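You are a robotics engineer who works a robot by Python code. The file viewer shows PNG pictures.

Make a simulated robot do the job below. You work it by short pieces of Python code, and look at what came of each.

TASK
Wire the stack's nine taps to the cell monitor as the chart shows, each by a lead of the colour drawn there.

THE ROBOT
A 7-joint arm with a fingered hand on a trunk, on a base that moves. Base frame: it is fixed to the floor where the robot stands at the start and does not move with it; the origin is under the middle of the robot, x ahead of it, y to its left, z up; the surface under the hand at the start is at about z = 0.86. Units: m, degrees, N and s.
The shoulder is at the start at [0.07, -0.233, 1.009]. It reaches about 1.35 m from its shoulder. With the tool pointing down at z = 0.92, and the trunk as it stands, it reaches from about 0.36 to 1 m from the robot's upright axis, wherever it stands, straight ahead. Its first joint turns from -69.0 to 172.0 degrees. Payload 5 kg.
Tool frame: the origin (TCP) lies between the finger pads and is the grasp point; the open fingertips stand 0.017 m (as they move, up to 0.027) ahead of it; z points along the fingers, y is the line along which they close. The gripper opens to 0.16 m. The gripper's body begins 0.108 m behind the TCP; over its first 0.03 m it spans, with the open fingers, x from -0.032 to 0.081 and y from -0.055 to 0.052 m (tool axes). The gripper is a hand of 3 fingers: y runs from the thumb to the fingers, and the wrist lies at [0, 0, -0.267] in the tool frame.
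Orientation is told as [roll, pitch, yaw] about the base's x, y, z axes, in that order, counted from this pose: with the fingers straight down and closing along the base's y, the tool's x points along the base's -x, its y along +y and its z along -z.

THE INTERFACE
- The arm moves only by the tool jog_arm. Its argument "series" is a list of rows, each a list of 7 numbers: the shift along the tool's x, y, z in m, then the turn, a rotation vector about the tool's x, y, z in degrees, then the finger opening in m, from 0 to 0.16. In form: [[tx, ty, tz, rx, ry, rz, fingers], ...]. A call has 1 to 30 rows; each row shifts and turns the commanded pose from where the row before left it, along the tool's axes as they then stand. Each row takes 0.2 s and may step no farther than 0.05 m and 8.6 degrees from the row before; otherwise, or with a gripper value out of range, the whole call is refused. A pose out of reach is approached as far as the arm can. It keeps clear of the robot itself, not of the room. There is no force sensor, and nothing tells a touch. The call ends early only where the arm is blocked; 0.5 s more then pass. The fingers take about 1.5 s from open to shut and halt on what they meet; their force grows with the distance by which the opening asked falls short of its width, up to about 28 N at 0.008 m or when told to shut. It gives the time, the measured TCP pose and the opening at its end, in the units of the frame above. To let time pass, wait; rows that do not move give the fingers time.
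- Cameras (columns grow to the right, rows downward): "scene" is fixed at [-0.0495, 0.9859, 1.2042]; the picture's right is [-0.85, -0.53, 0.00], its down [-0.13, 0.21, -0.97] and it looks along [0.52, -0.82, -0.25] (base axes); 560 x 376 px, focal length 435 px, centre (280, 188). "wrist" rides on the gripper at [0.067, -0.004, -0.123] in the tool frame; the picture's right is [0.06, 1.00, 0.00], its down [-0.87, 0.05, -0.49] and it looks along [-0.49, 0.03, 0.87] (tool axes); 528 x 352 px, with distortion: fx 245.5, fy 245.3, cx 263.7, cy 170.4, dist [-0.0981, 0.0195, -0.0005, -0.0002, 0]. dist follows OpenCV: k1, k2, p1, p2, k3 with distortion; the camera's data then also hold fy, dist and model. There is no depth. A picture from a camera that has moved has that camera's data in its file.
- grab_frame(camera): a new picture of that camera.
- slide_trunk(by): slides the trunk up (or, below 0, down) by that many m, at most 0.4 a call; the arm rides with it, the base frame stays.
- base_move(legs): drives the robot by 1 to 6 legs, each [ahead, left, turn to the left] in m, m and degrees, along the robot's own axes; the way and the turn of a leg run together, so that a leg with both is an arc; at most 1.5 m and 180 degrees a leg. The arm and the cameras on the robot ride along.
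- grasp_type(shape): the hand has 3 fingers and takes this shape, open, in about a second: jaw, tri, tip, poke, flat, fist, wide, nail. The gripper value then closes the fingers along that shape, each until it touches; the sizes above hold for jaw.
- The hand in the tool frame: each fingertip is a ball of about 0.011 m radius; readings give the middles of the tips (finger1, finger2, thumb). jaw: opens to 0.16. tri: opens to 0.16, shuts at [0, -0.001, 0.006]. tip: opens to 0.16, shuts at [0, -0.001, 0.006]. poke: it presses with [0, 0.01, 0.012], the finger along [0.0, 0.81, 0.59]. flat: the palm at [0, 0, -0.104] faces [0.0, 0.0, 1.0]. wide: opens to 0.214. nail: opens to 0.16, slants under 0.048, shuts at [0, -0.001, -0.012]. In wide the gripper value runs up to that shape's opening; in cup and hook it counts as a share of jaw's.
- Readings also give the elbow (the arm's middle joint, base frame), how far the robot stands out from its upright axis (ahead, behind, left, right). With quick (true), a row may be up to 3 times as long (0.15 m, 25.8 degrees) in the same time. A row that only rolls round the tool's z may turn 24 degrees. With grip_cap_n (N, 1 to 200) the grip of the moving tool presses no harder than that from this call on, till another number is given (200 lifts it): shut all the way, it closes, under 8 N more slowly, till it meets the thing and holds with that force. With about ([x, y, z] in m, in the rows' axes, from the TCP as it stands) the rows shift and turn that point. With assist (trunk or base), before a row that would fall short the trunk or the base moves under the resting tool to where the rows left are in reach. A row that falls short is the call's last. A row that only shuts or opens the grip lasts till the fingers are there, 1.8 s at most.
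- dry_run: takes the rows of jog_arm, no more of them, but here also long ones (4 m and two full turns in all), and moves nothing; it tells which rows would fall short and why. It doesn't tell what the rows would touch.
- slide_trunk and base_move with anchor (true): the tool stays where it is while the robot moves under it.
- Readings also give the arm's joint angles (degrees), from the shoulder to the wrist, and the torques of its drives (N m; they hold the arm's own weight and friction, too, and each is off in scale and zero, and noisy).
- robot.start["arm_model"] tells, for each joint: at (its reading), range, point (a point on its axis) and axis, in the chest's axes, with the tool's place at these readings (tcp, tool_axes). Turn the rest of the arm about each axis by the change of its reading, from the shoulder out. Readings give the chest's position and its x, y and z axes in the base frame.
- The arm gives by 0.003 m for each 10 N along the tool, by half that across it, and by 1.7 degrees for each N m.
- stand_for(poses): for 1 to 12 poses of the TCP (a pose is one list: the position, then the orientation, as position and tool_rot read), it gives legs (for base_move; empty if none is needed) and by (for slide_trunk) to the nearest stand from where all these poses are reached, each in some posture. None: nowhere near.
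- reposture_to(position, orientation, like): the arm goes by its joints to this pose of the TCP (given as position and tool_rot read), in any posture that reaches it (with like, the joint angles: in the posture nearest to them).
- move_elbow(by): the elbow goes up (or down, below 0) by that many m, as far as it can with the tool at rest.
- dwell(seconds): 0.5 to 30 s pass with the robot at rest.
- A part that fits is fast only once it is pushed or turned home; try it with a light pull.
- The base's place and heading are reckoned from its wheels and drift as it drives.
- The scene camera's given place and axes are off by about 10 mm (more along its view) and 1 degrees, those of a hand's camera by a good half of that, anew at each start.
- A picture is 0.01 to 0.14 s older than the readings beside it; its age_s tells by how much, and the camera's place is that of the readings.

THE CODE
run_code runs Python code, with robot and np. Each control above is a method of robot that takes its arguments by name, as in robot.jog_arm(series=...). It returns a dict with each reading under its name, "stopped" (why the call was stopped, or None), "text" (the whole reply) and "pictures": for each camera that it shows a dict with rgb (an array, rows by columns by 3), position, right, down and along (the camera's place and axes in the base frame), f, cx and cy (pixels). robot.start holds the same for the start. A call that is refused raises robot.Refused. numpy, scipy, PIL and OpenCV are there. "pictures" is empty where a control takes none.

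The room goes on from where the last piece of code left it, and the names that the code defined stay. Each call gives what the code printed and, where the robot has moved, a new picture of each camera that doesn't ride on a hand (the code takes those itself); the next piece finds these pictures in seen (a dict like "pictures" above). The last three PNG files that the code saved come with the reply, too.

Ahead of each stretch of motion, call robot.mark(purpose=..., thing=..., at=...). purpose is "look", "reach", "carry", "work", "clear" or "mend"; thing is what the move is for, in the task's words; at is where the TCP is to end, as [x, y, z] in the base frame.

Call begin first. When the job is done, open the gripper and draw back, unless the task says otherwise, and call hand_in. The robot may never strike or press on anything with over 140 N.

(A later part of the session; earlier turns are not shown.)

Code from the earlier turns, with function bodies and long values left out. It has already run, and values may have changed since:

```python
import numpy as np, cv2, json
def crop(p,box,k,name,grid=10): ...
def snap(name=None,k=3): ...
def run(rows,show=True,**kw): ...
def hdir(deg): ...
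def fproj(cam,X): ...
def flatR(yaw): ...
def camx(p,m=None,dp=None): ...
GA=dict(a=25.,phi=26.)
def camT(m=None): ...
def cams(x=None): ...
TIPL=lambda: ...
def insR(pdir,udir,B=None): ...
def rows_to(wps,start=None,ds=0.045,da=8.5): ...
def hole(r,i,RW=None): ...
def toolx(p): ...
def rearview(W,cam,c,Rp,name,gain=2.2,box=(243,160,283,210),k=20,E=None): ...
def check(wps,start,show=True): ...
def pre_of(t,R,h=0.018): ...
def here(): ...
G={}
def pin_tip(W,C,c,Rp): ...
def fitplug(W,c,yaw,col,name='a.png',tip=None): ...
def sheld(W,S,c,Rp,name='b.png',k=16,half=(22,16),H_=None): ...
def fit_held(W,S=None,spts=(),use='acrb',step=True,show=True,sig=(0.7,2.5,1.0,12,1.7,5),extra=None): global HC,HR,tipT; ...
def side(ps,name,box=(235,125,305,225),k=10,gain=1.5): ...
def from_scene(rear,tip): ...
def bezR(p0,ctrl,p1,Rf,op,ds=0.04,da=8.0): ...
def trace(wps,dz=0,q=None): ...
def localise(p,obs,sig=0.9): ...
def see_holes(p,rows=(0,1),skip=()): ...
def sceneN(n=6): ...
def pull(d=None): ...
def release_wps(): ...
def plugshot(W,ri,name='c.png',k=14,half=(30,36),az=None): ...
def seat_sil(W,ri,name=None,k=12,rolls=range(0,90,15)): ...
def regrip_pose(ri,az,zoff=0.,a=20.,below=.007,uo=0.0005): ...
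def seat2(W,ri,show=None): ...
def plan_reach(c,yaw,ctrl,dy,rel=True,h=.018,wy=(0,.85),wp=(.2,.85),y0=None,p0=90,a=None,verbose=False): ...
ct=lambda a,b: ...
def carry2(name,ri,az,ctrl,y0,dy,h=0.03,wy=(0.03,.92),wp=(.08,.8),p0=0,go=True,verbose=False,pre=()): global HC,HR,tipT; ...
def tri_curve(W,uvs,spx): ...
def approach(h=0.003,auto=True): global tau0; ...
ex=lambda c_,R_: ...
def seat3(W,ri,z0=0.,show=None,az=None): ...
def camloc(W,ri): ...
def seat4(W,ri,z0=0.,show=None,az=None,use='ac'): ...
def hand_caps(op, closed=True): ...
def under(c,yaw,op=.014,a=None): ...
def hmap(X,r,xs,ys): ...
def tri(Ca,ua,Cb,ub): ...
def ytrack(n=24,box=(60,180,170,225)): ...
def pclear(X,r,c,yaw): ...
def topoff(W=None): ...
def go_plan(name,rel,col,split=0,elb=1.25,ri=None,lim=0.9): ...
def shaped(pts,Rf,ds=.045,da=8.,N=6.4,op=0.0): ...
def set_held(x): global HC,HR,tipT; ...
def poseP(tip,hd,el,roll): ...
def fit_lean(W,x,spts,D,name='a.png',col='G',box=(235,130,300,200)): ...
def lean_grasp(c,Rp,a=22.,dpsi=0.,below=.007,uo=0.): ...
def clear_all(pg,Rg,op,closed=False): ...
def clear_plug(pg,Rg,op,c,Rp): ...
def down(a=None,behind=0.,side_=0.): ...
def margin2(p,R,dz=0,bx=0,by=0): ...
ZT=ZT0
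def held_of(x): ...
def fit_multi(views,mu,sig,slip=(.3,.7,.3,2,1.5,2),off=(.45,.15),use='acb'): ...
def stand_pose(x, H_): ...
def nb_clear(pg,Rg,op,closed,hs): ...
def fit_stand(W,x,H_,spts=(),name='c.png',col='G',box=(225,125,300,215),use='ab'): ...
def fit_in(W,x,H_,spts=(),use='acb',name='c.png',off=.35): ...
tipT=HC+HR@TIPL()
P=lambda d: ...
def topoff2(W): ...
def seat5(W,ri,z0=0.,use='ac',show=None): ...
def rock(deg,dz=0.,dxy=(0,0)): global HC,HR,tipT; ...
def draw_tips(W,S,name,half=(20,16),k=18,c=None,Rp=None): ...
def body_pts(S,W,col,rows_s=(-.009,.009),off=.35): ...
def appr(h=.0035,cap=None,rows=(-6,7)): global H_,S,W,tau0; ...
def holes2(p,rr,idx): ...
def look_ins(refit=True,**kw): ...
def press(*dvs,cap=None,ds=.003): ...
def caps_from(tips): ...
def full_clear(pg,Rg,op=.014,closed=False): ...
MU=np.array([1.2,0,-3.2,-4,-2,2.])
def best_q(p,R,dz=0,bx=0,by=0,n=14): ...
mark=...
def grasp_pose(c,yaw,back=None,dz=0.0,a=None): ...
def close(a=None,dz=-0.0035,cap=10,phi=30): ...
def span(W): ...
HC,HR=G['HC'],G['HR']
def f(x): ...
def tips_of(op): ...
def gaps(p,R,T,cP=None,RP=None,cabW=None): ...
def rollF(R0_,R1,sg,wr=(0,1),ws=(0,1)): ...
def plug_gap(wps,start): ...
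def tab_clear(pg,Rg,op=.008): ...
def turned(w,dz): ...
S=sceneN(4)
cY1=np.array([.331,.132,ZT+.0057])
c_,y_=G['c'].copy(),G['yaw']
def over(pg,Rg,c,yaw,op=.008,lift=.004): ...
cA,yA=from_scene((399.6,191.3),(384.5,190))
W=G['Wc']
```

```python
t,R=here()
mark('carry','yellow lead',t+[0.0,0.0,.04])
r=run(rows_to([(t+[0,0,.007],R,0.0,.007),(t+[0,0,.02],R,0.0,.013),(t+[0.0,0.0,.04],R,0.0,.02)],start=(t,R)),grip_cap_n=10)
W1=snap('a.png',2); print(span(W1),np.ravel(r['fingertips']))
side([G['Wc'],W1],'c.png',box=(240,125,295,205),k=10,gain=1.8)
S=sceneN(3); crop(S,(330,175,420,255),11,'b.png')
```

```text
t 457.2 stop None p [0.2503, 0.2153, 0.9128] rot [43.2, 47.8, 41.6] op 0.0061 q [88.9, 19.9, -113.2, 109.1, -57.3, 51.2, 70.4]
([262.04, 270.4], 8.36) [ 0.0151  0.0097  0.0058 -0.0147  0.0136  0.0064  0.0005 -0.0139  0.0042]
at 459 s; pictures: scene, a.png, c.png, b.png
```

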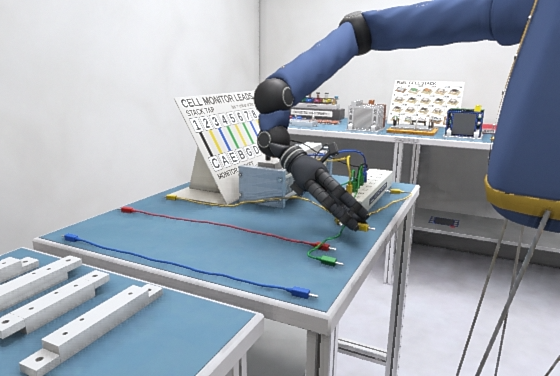

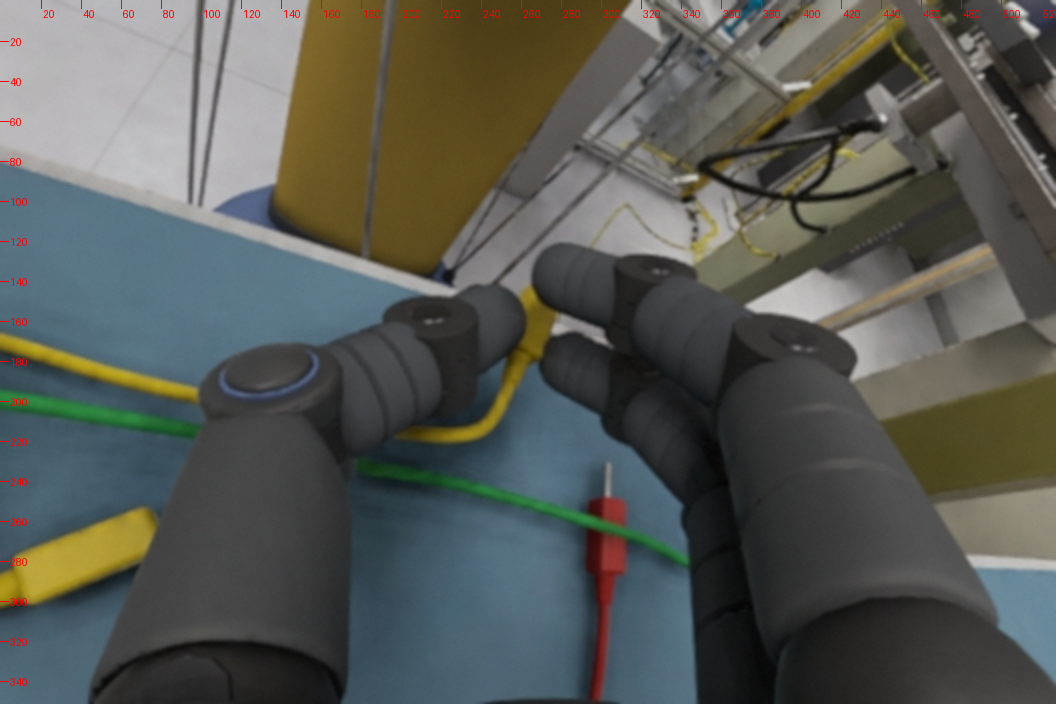

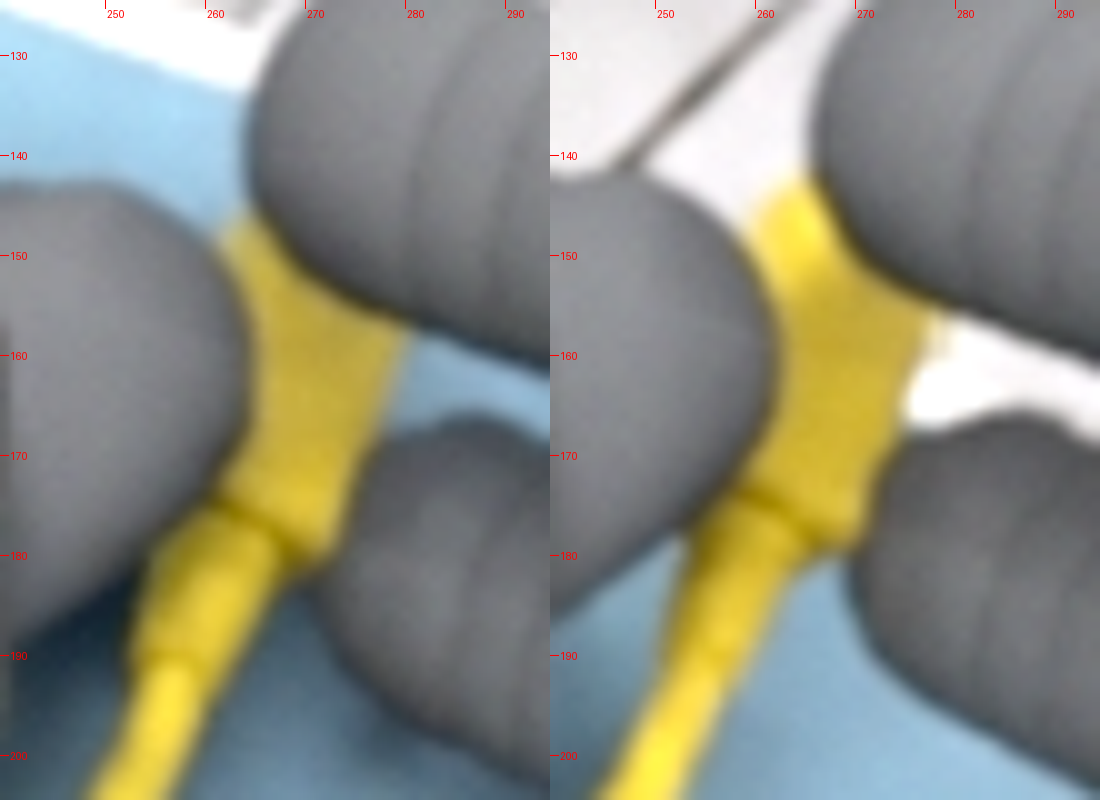

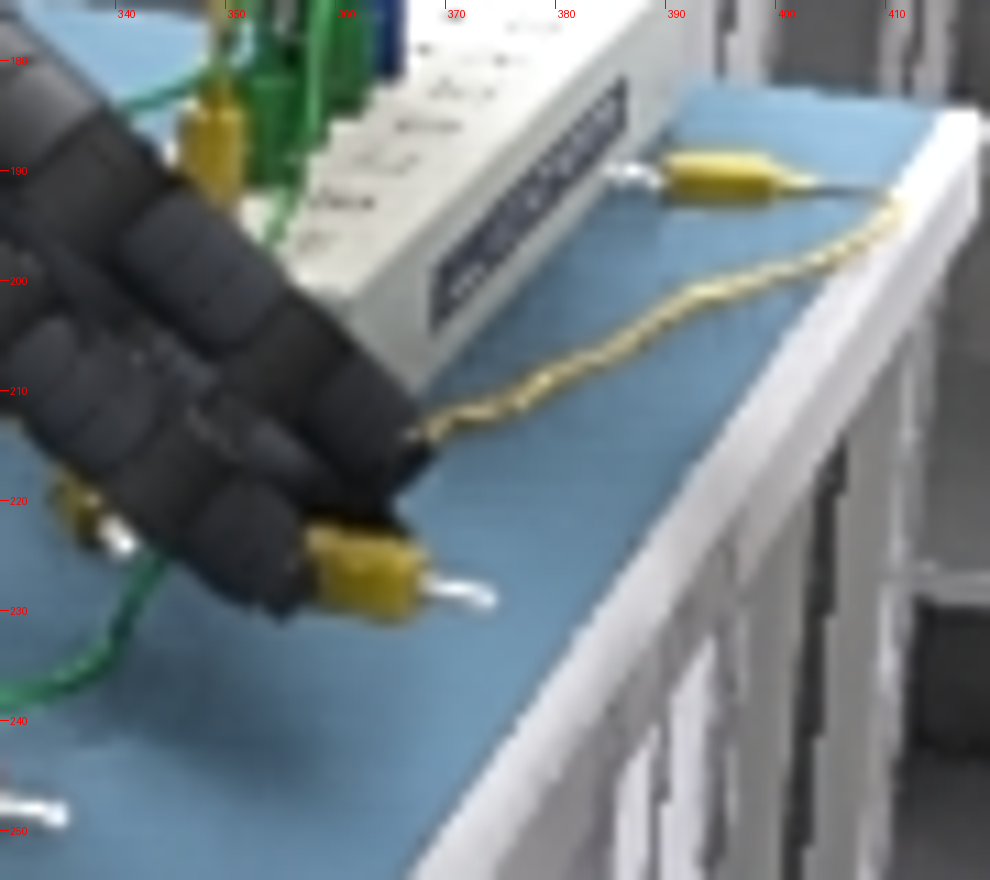

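```python
def carry3(name,ri,az,ctrl,sg,h=0.03,wr=(.08,.9),ws=(.05,.9),go=True,pre=(),cap=None,verbose=False):
    global tipT,HC,HR
    H_=hole(*ri); HC,HR=G['HC'],G['HR']; tipT=HC+HR@TIPL(); st=here(); Ri=insR(HR[:,0],hdir(az)); pS=H_+[0,0,h]-Ri@tipT; G.update(H=H_,az=az,ri=ri)
    s2=(pre[-1][0],pre[-1][1]) if pre else st
    wps=list(pre)+bezR(s2[0],ctrl(s2[0],pS),pS,rollF(s2[1],Ri,sg,wr,ws),0.0,da=8.3); check(wps,st); print('plug gap',plug_gap(wps,st)); rows=rows_to(wps,start=st,ds=.0499,da=8.59)
    d=robot.dry_run(series=(rows+rows_to([(pS-[0,0,h+.02],Ri,0.0)],start=(pS,Ri)))[:30])['text'].split('\n')[0]; print(len(rows),d)
    if verbose: trace(wps)
    if not go or 'every row' not in d: return None
    mark('carry',name,pS-[0,0,h]); r=run(rows,**({'grip_cap_n':cap} if cap else {})); print(np.ravel(r['fingertips']),r['elbow'])
    W=snap('a.png',2); ob=see_holes(W); localise(W,ob); G['Ws'],G['Ss']=W,sceneN(3); print('span',span(W))
    sheld(W,G['Ss'],HC,HR,half=(20,24),k=16); rearview(W,camT(),HC,HR,'c.png',2.2); return W
MU2=np.array([1.,0.,-1.,-4,-2,2])
set_held(MU2); G['xid']=G['Wc']['id']
fit_held(W1,use='acr',mu=MU2,sig=np.array([1.5,1.5,1.5,6,4,4]),step=False)
t,R=toolx(W1); print(fproj(cams(),[t+R@G['HC']+R@G['HR'][:,0]*s for s in (.0135,.0295)]))
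carry3('yellow lead to socket F',(1,5),-55,lambda a,b:[a+[.01,-.03,.14],b+[-.11,.05,.17],b+[-.01,.0,.09]],-1,go=False,verbose=True)
```

```text
x [ 3.1  1.4 -0.5 -5.1 -0.5  3.3] n [9 0 4 0] k None rms 0.5 tip psu [42.4 -2.4 -9.2] +- [1.1 1.8 3.1]
[[366.2621 226.0935]
 [373.641  227.6772]]
{'stack': (0.071, 'j6'), 'mon': (0.047, 'f1'), 'chart': (0.162, 'j6'), 'table': (0.058, 'thP')} ik 0.0 [ 104.   65. -112.  121.  -70.   31.  -98.]
plug gap (0.032, 21)
22 every row is in reach
[0.25 0.21 0.93] [  90.   21. -112.  110.  -58.   52.   70.] el [ 0.46 -0.24  1.31] 0.0
[0.26 0.2  0.96] [  92.   24. -111.  113.  -58.   51.   68.] el [ 0.45 -0.27  1.33] 0.0
[0.26 0.18 0.98] [  94.   26. -110.  115.  -58.   51.   62.] el [ 0.44 -0.29  1.35] 0.0
[0.26 0.17 0.99] [  95.   29. -110.  118.  -58.   50.   55.] el [ 0.43 -0.31  1.36] 0.0
[0.26 0.15 1.01] [  97.   31. -109.  120.  -58.   49.   48.] el [ 0.42 -0.34  1.38] 0.0
[0.26 0.14 1.02] [  99.   34. -109.  122.  -58.   49.   41.] el [ 0.4  -0.36  1.39] 0.0
[0.26 0.12 1.03] [ 101.   36. -109.  124.  -58.   48.   33.] el [ 0.39 -0.38  1.4 ] 0.0
[0.27 0.1  1.04] [ 102.   39. -109.  125.  -59.   48.   24.] el [ 0.37 -0.4   1.41] 0.0
[0.27 0.08 1.05] [ 104.   42. -109.  126.  -60.   48.   16.] el [ 0.35 -0.42  1.42] 0.0
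[0.27 0.06 1.06] [ 105.   44. -109.  128.  -61.   47.    7.] el [ 0.33 -0.44  1.43] 0.0
[0.28 0.04 1.07] [ 107.   47. -109.  128.  -63.   47.   -3.] el [ 0.31 -0.46  1.43] 0.0
[0.28 0.02 1.07] [ 108.   50. -109.  129.  -64.   47.  -12.] el [ 0.29 -0.48  1.44] 0.0
[ 0.29 -0.    1.08] [ 110.   52. -109.  129.  -66.   46.  -22.] el [ 0.27 -0.5   1.44] 0.0
[ 0.3  -0.02  1.08] [ 111.   55. -110.  129.  -67.   45.  -32.] el [ 0.25 -0.52  1.44] 0.0
[ 0.3  -0.04  1.08] [ 112.   57. -110.  129.  -69.   44.  -43.] el [ 0.23 -0.53  1.44] 0.0
[ 0.31 -0.06  1.07] [ 112.   59. -111.  128.  -70.   43.  -53.] el [ 0.22 -0.54  1.43] 0.0
[ 0.32 -0.08  1.07] [ 113.   61. -112.  127.  -71.   42.  -64.] el [ 0.2  -0.55  1.43] 0.0
[ 0.33 -0.1   1.06] [ 112.   63. -112.  127.  -72.   40.  -74.] el [ 0.19 -0.56  1.42] 0.0
[ 0.35 -0.11  1.04] [ 112.   64. -113.  126.  -72.   37.  -84.] el [ 0.18 -0.57  1.41] 0.0
[ 0.36 -0.12  1.03] [ 110.   65. -113.  125.  -71.   35.  -93.] el [ 0.17 -0.57  1.4 ] 0.0
[ 0.37 -0.13  1.  ] [ 107.   65. -113.  122.  -70.   32.  -97.] el [ 0.18 -0.57  1.39] 0.0
[ 0.37 -0.13  0.98] [ 105.   65. -113.  121.  -69.   31.  -98.] el [ 0.19 -0.57  1.38] 0.0
at 462 s; pictures: scene, c.png
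```

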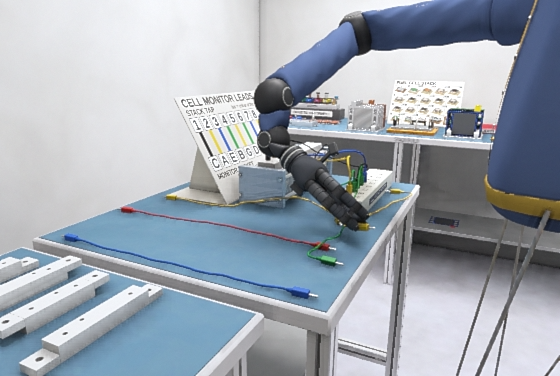

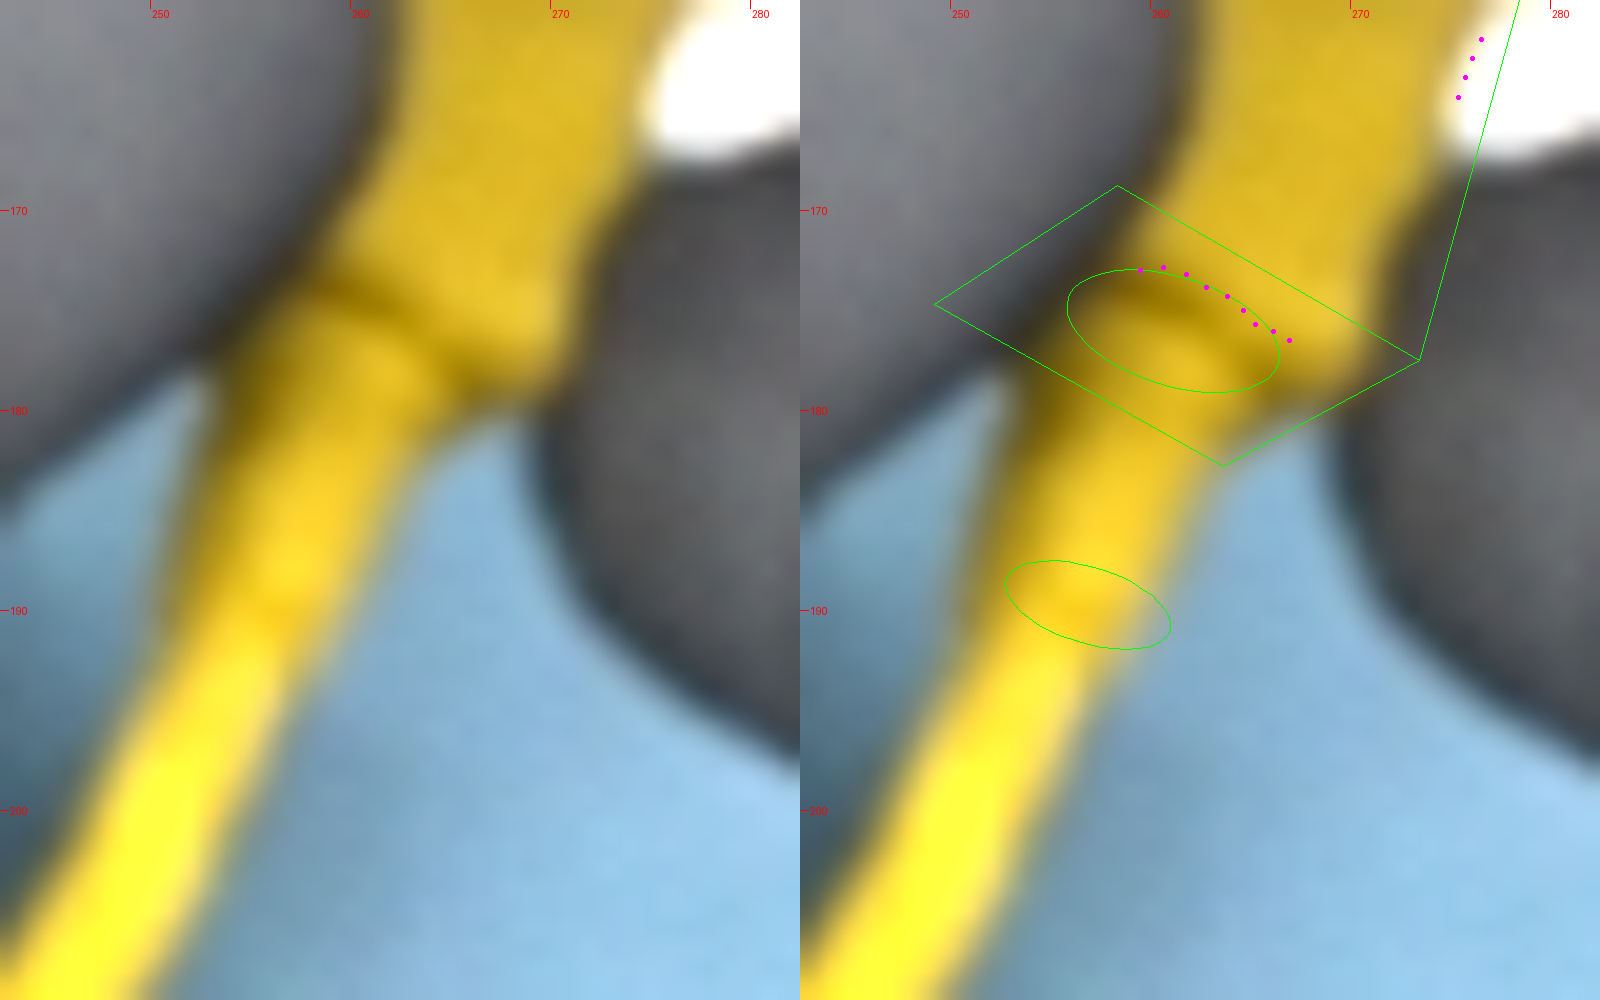

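```python
W2=snap(); sp_=span(W2); print(sp_)
if sp_[1]>6.8:
    set_held([2.5,1.8,-2,-5,-1,3]); 
    W=carry3('yellow lead to socket F',(1,5),-55,lambda a,b:[a+[.01,-.03,.14],b+[-.11,.05,.17],b+[-.01,.0,.09]],-1,cap=6)
else: side([W1,W2],'c.png',box=(240,125,295,205),k=10,gain=1.8)
```

```text
([264.64, 273.32], 8.68)
{'stack': (0.071, 'j6'), 'mon': (0.046, 'f1'), 'chart': (0.162, 'j6'), 'table': (0.058, 'thP')} ik 0.0 [ 103.   65. -111.  121.  -70.   31.  -99.]
plug gap (0.033, 21)
22 every row is in reach
t 469.3 stop None p [0.3724, -0.1307, 0.9794] rot [-15.8, -28.8, 160.6] op 0.0001 q [112.6, 63.1, -123.3, 121.8, -64.0, 32.5, -97.7]
[ 0.015   0.0055  0.0057 -0.0153  0.0052  0.006  -0.0003 -0.0076  0.0035] [0.1861, -0.558, 1.42]
holes [(1, 5), (1, 6), (1, 7), (1, 8)] dp [-0.1   0.3   0.36  0.01  0.    0.03] res 0.3
span ([270.03, 272.37], 2.34)
scene tip [368.04 167.09] root [368.41 161.39]
at 471 s; pictures: scene, a.png, b.png, c.png
```

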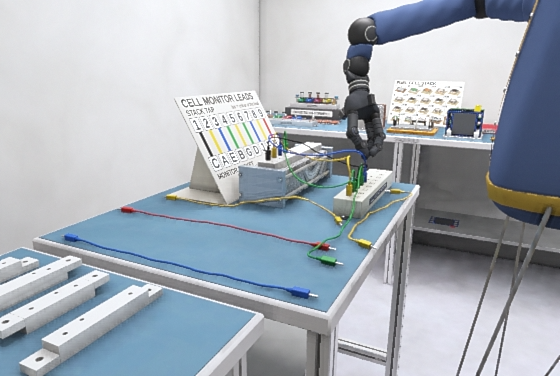

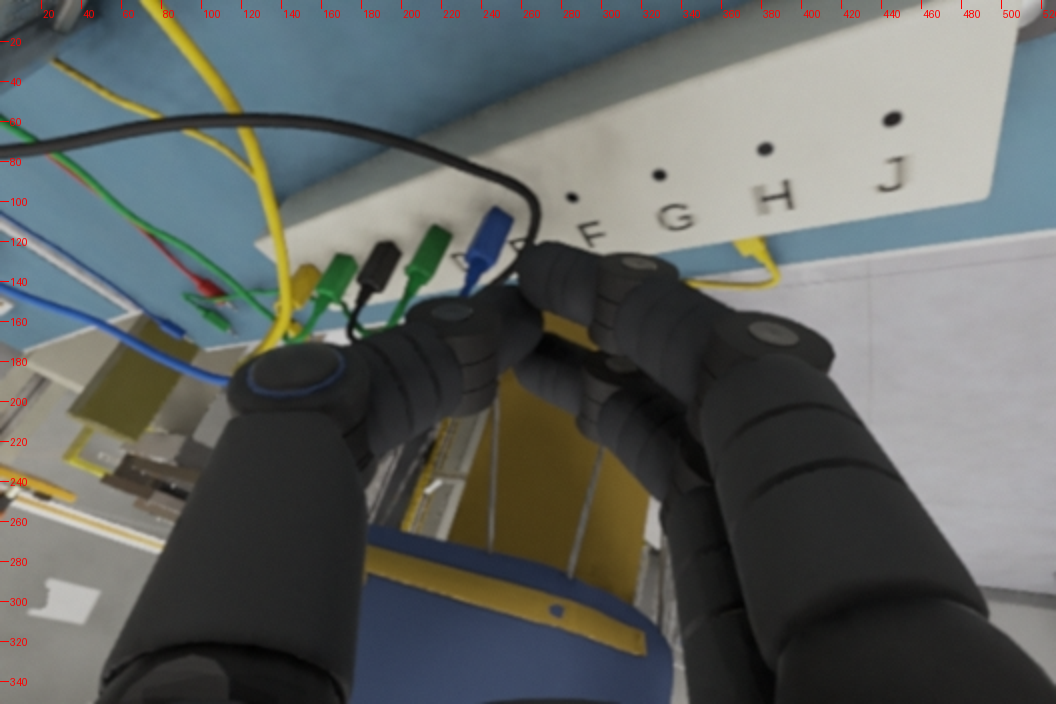

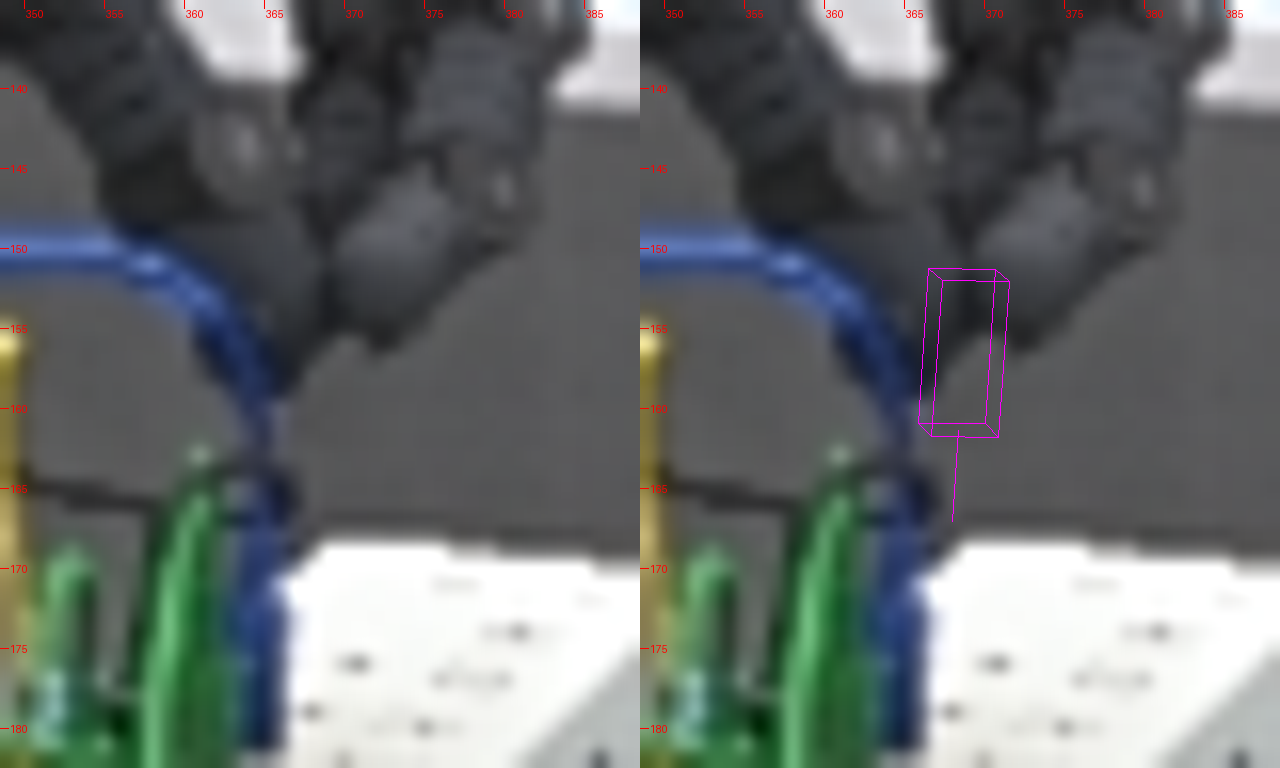

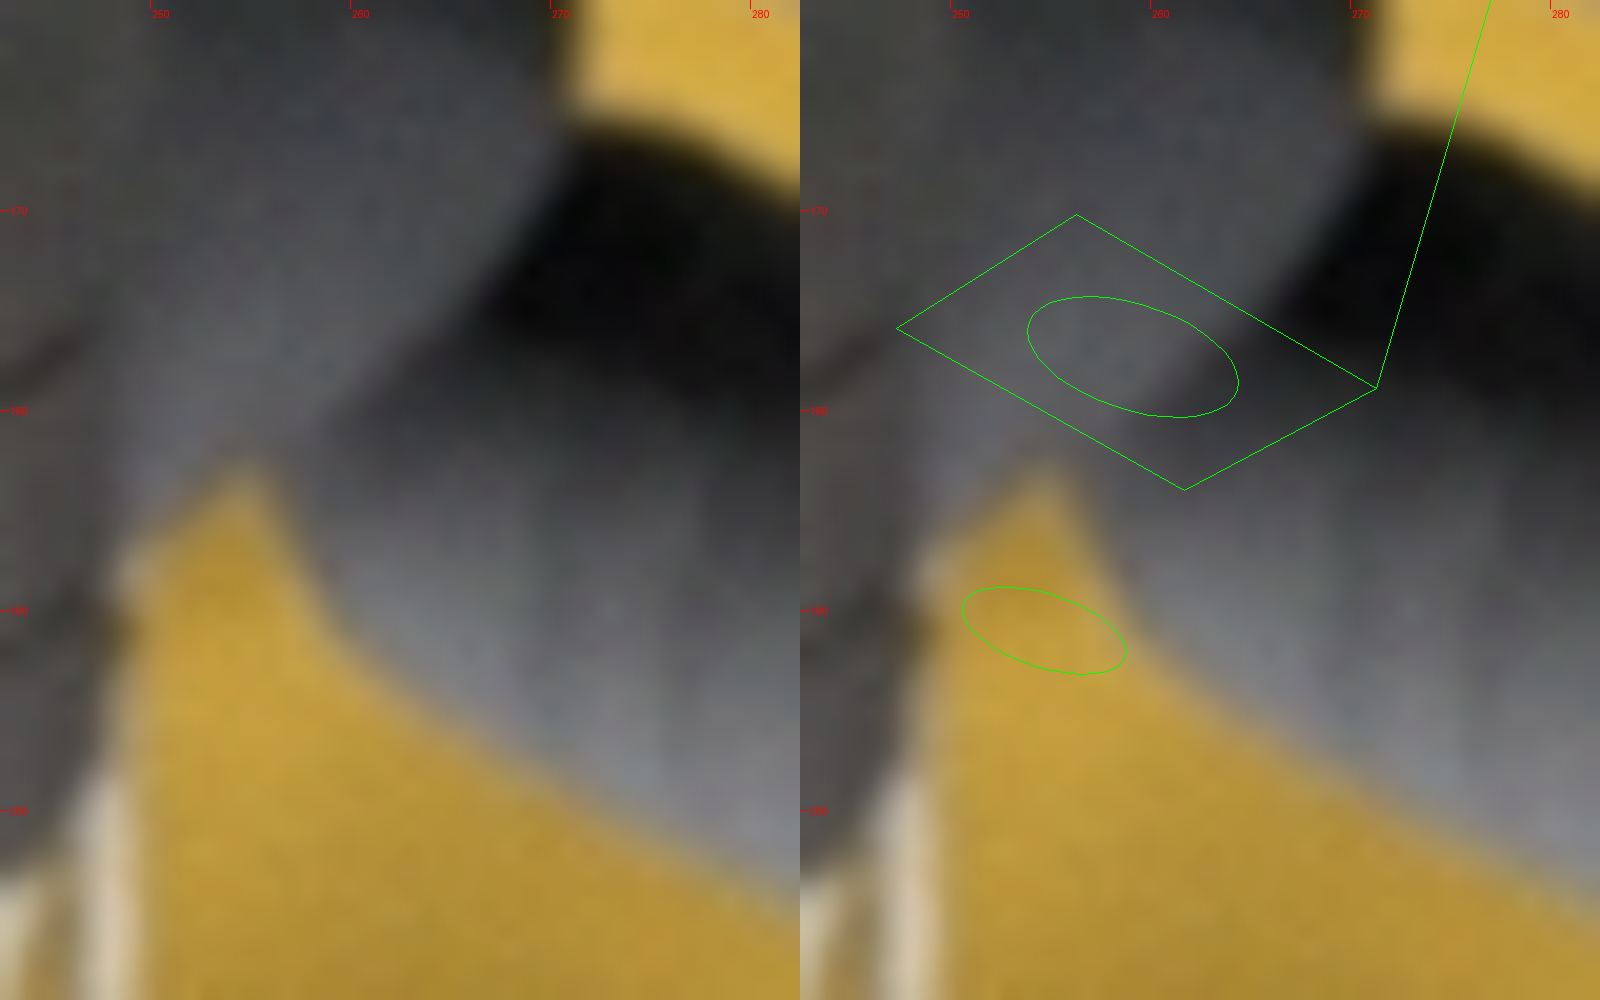

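```python
S=sceneN(4); crop(S,(330,175,420,260),11,'b.png'); crop(S,(348,230,382,256),28,'a.png',grid=5); crop(S,(380,180,414,206),28,'c.png',grid=5)
```

```text
at 474 s; pictures: b.png, a.png, c.png
```

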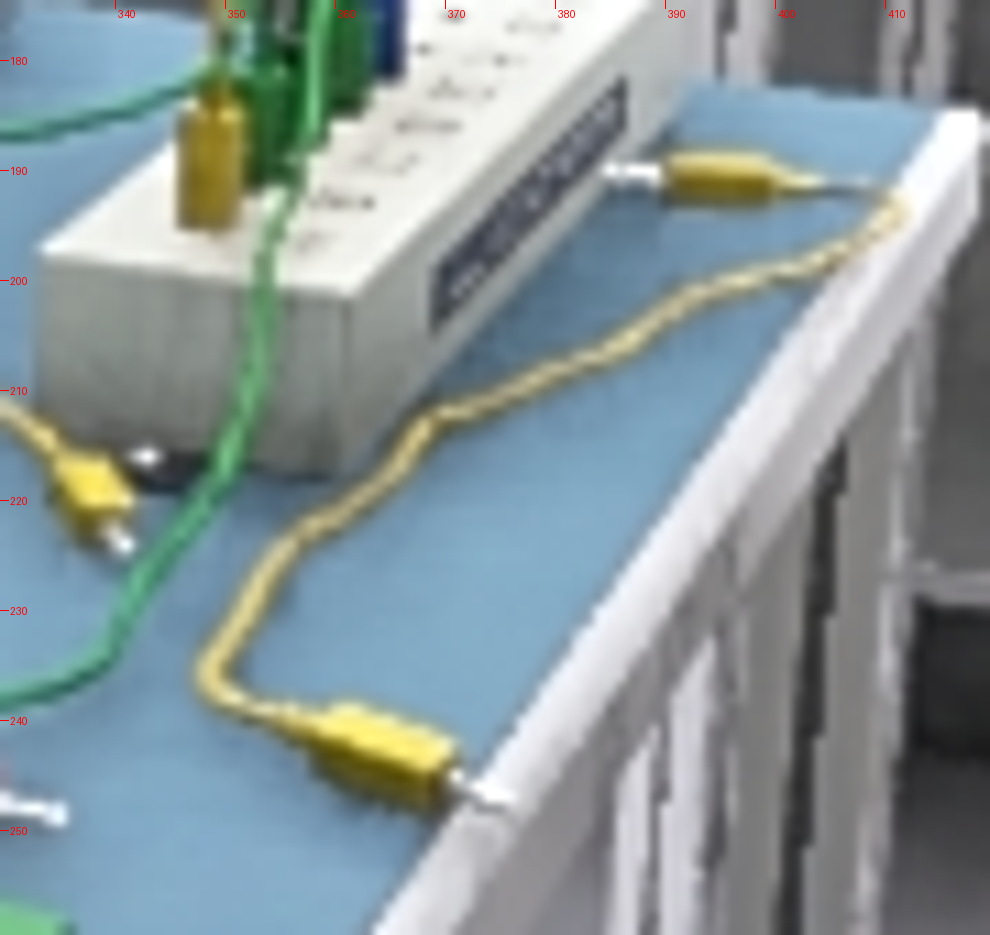

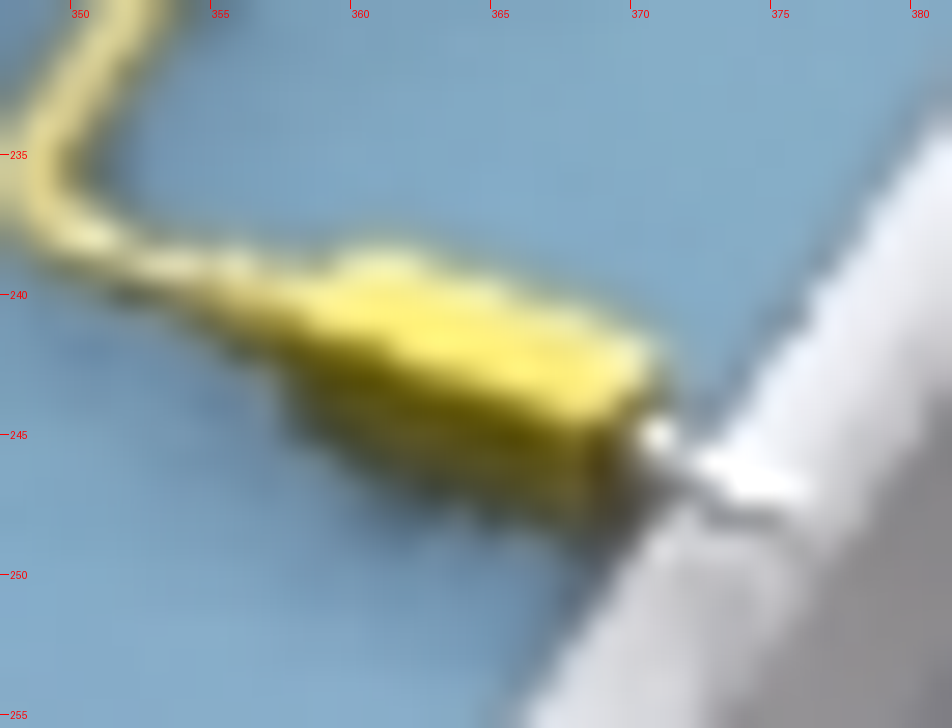

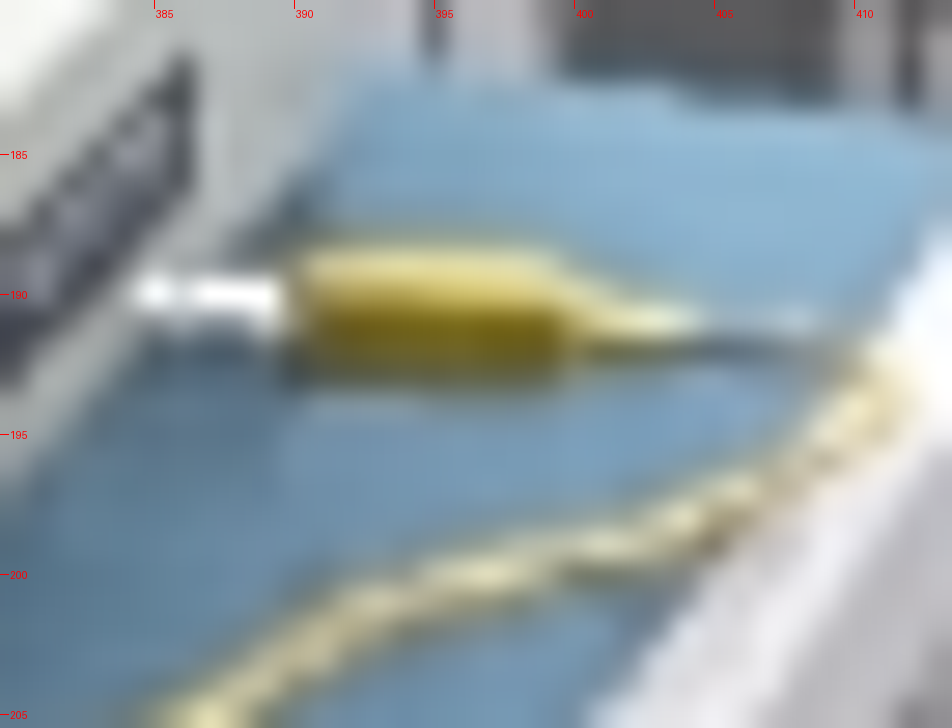

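```python
_pin_tip=pin_tip
def pin_tip(*a,**k): return None if G.get('notip') else _pin_tip(*a,**k)
def reach3(name,c,yaw,ctrl,sg,col,pre=(),h=.02,wr=(.08,.9),ws=(.05,.9),go=True,purpose='reach',verbose=False):
    st=here(); pg,Rg=grasp_pose(c,yaw); pp=pre_of(pg,Rg,h); s2=(pre[-1][0],pre[-1][1]) if pre else st
    wps=list(pre)+bezR(s2[0],ctrl(s2[0],pp),pp,rollF(s2[1],Rg,sg,wr,ws),.014,da=8.3)
    check(wps[len(pre):],s2); print('plug gap',plug_gap(wps[len(pre):],s2),'at grasp',full_clear(pg,Rg)); rows=rows_to(wps,start=st,ds=.0499,da=8.59)
    d=robot.dry_run(series=(rows+rows_to([(pg,Rg,.01)],start=(pp,Rg)))[:30])['text'].split('\n')[0]; print(len(rows),d)
    if verbose: trace(wps)
    if not go or 'every row' not in d: return None
    mark(purpose,name,pg); run(rows,grip_cap_n=10); W=snap('b.png',2); G['col']=col; fitplug(W,c,yaw,col,'a.png'); return W
cB,yB=from_scene((359.3,241.7),(376,247.5)); print(cB,yB)
GA.update(a=29,phi=32); G.update(dyaw=-3,back=.007,notip=True)
W=reach3('yellow lead, dropped on the strip',cB,yB,lambda a,b:[a+[-.01,.0,.09],a+[-.1,.06,.16],b+[.01,-.03,.13]],+1,'Y',purpose='mend')
```

```text
len 0.0395
[0.2278 0.2273 0.8663] 166.38799350625624
{'stack': (0.032, 'j6'), 'mon': (0.047, 'thP'), 'chart': (0.164, 'j6'), 'table': (0.02, 'thP')} ik 0.0 [  82.   25. -107.  110.  -60.   46.   73.]
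plug gap (0.045, 16) at grasp {'stack': 9, 'mon': 55, 'chart': 149, 'plugs': 57}
22 every row is in reach
t 481.3 stop None p [0.2427, 0.2131, 0.8933] rot [43.2, 48.1, 35.2] op 0.013 q [83.3, 24.6, -108.8, 110.8, -57.7, 46.1, 74.4]
plug [0.2253 0.2275 0.8663] 163.6 64 rms 0.47 tip None
at 481 s; pictures: scene, b.png, a.png
```

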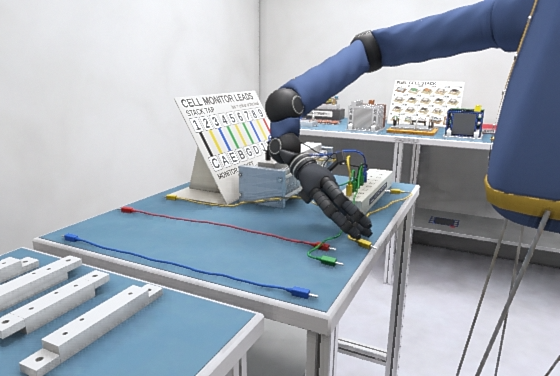

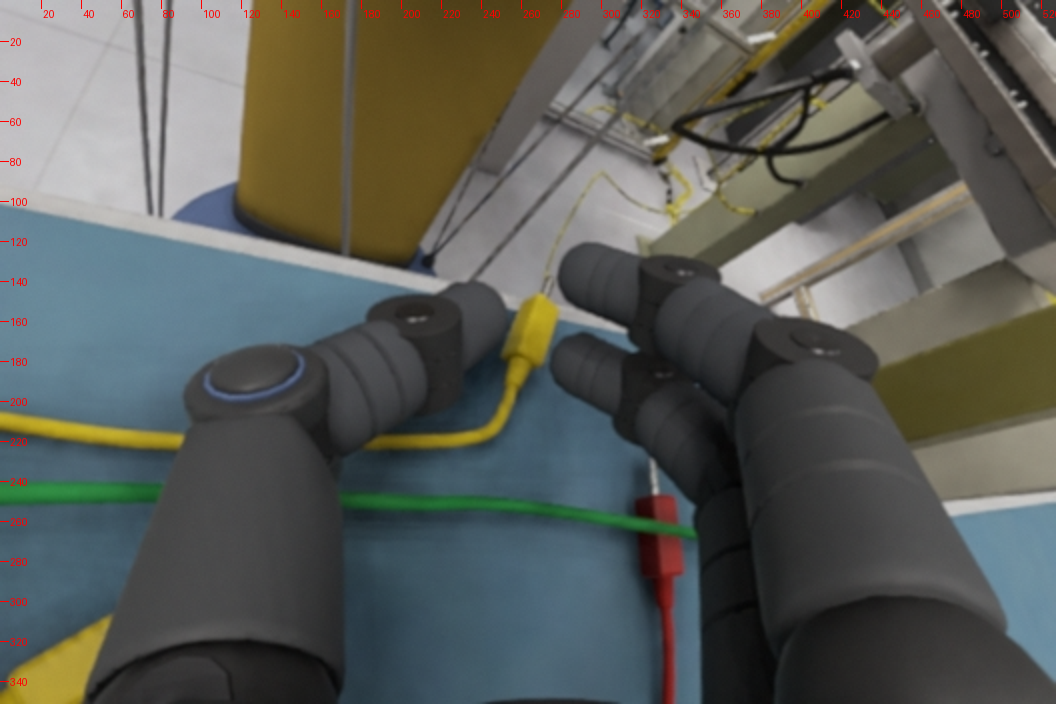

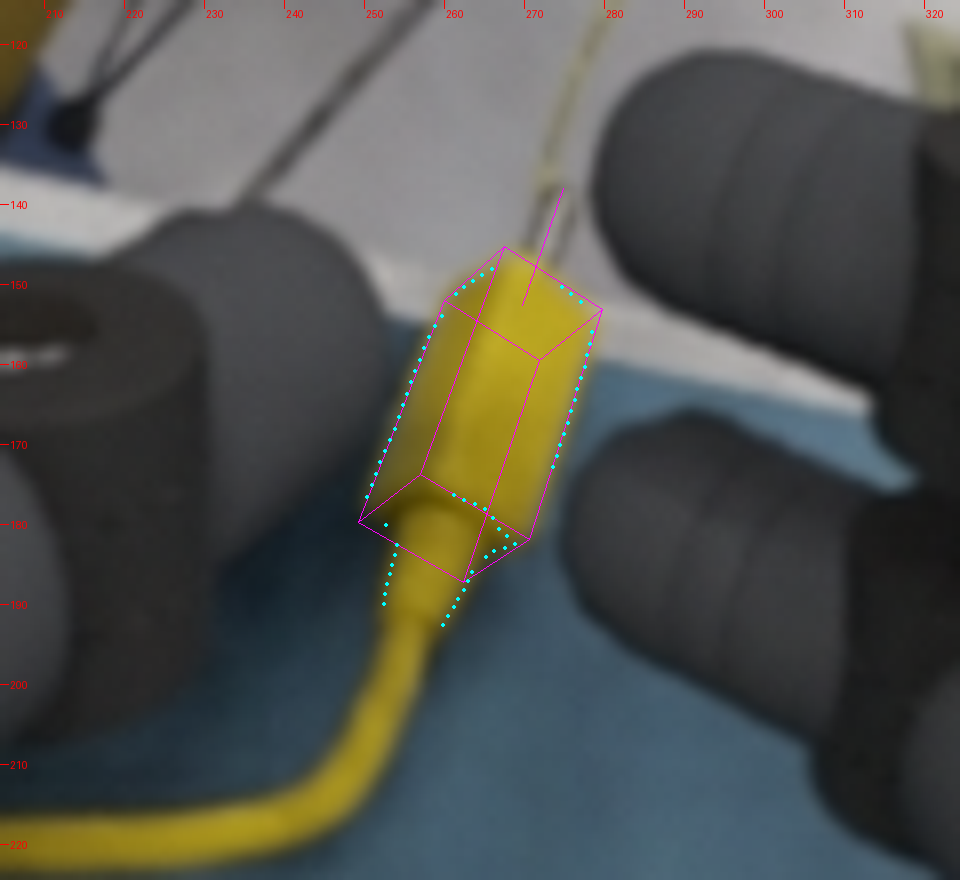

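```python
G['dyaw']=0; G['back']=.0068
pg,Rg=grasp_pose(G['c'],G['yaw']); print(full_clear(pg,Rg))
down()
close(phi=32)
W=G['Wc']; print(span(W)); side([G['W'],W],'c.png',box=(240,125,295,205),k=10,gain=1.8)
```

```text
{'stack': 11, 'mon': 56, 'chart': 151, 'plugs': 60}
plug [0.2276 0.2287 0.8663] 163.2 54 rms 0.47 tip None
err (p,s,u) [ 1.  -1.   0.9] F 0.8
closed 0.0086 [ 0.0149  0.0077  0.0045 -0.015   0.0159  0.0062 -0.0004 -0.0096  0.0021] gap 29.7 F 37.7 h f1 f2 th [29.7 10.6 11.4] unmoved plug (p,s,u) [  8.6  -7.3 -11.6]
tips from the plug [[3.3, 8.9, 24.0], [-5.2, -14.1, 4.9], [-9.6, 15.2, 5.7]]
([267.54, 275.41], 7.87)
at 483 s; pictures: scene, a.png, c.png
```

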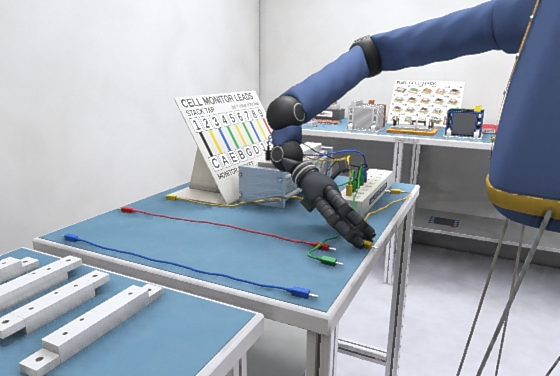

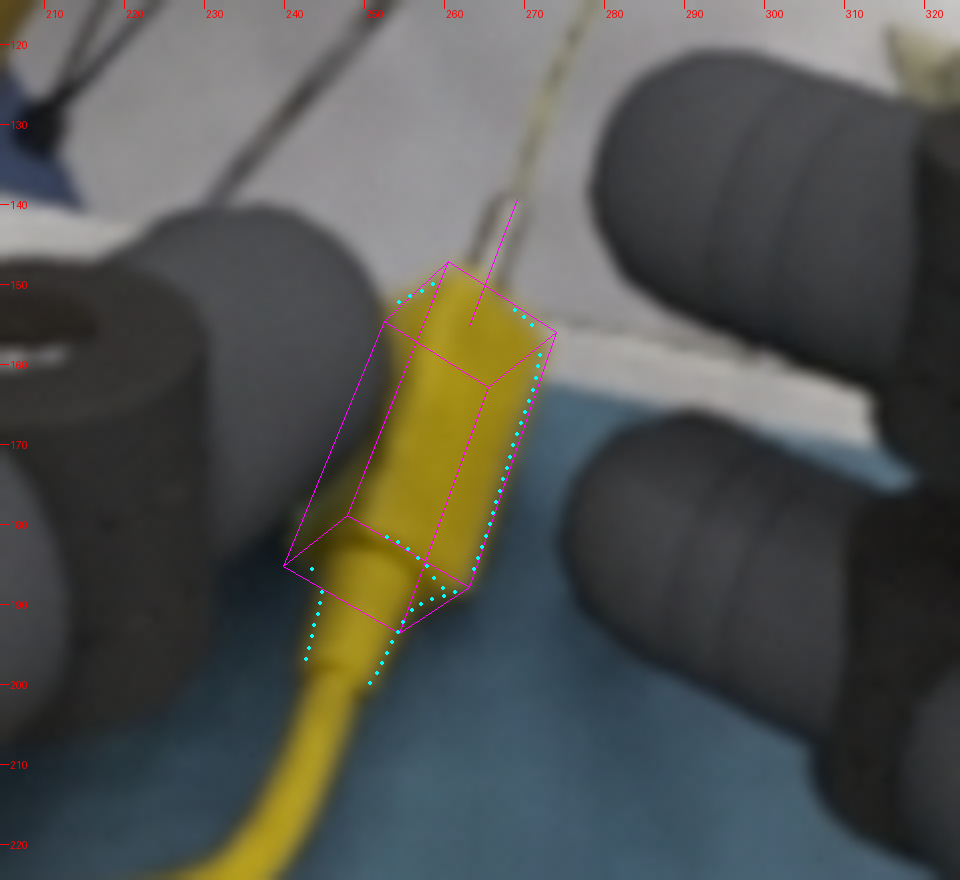

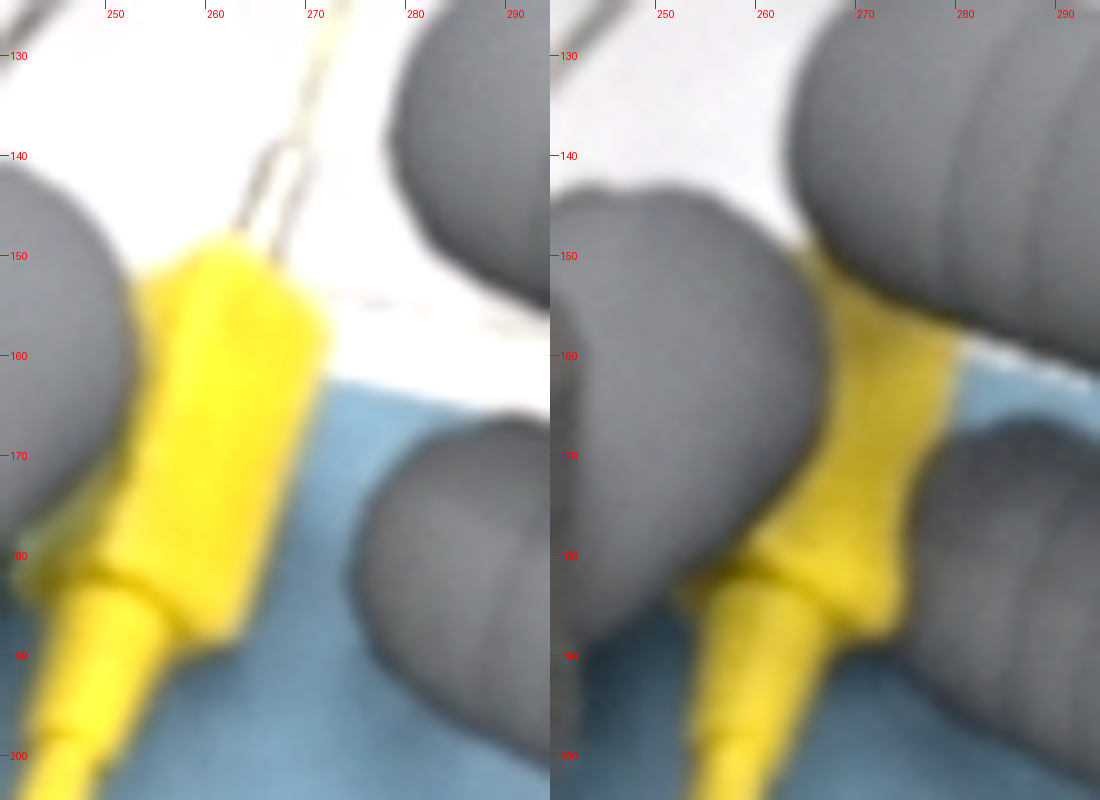

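```python
def lift_carry(name,ri,az,ctrl,sg,h=0.03,wr=(.08,.9),ws=(.05,.9),go=True,mu=None,up=(0,0,.04),smin=7.3,verbose=False,Rf=None):
    global tipT,HC,HR,W,S
    set_held(MU if mu is None else mu); G['xid']=G['Wc']['id']
    H_=hole(*ri); t,R=here(); Ri=insR(HR[:,0],hdir(az)); pS=H_+[0,0,h]-Ri@tipT; G.update(H=H_,az=az,ri=ri); up=np.array(up,float)
    plan=lambda s:bezR(s[0],ctrl(s[0],pS),pS,(Rf or (lambda a,b:rollF(a,b,sg,wr,ws)))(s[1],Ri),0.0,da=8.3)
    s2=(t+up-[0,0,.005],R); wps=plan(s2); check(wps,s2); print('plug gap',plug_gap(wps,s2))
    rows=rows_to([(t+up,R,0.0,.05)],start=(t,R))+rows_to(wps+[(pS-[0,0,h+.02],Ri,0.0,.05)],start=s2,ds=.0499,da=8.59)
    d=robot.dry_run(series=rows[:30])['text'].split('\n')[0]; print(len(rows),d)
    if verbose: trace(wps)
    if not go or 'every row' not in d: return None
    mark('carry',name,pS-[0,0,h])
    run(rows_to([(t+[0,0,.007],R,0.0,.0071),(t+[0,0,.02],R,0.0,.0131),(t+up,R,0.0,.025)],start=(t,R)),False,grip_cap_n=10)
    W1=snap(); G['W1']=W1; sp=span(W1); print('lifted',sp,W1['op'])
    if W1['op']<.003 or sp[1]<smin: side([G['Wc'],W1],'c.png',box=(240,125,295,205),k=10,gain=1.8); return None
    st=here(); r=run(rows_to(plan(st),start=st,ds=.0499,da=8.59)); print(np.ravel(r['fingertips']))
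    W=snap(); S=sceneN(2); G['Ws'],G['Ss']=W,S; print('span',span(W)); return W
def after_carry():
    W=G['Ws']; crop(W,(0,0,528,352),2,'a.png',grid=20); localise(W,see_holes(W)); sheld(W,G['Ss'],HC,HR,half=(20,24),k=16); rearview(W,camT(),HC,HR,'c.png',2.2)
if lift_carry('yellow lead to socket F',(1,5),-55,lambda a,b:[a+[.02,-.03,.14],b+[-.08,.05,.17],b+[-.005,.0,.09]],-1,mu=[0,0,-2,-4,-2,4]) is not None: after_carry()
```

```text
{'stack': (0.065, 'j6'), 'mon': (0.042, 'f1'), 'chart': (0.184, 'j6'), 'table': (0.058, 'thP')} ik 0.0 [ 103.   64. -112.  120.  -70.   32.  -99.]
plug gap (0.03, 21)
25 every row is in reach
lifted ([263.11, 272.69], 9.58) 0.0054
t 489.5 stop None p [0.3712, -0.1312, 0.972] rot [-15.6, -29.6, 160.4] op 0.0021 q [110.5, 63.0, -121.9, 121.0, -64.6, 32.7, -98.1]
[ 0.0152  0.0058  0.0049 -0.0142  0.0142  0.0071 -0.0004 -0.0114  0.0044]
span ([265.14, 271.73], 6.59)
holes [(1, 5), (1, 6), (1, 7), (1, 8)] dp [-0.35  0.84 -0.2  -0.01  0.   -0.03] res 0.5
scene tip [368.7  168.12] root [369.04 162.43]
at 490 s; pictures: scene, a.png, b.png, c.png
```

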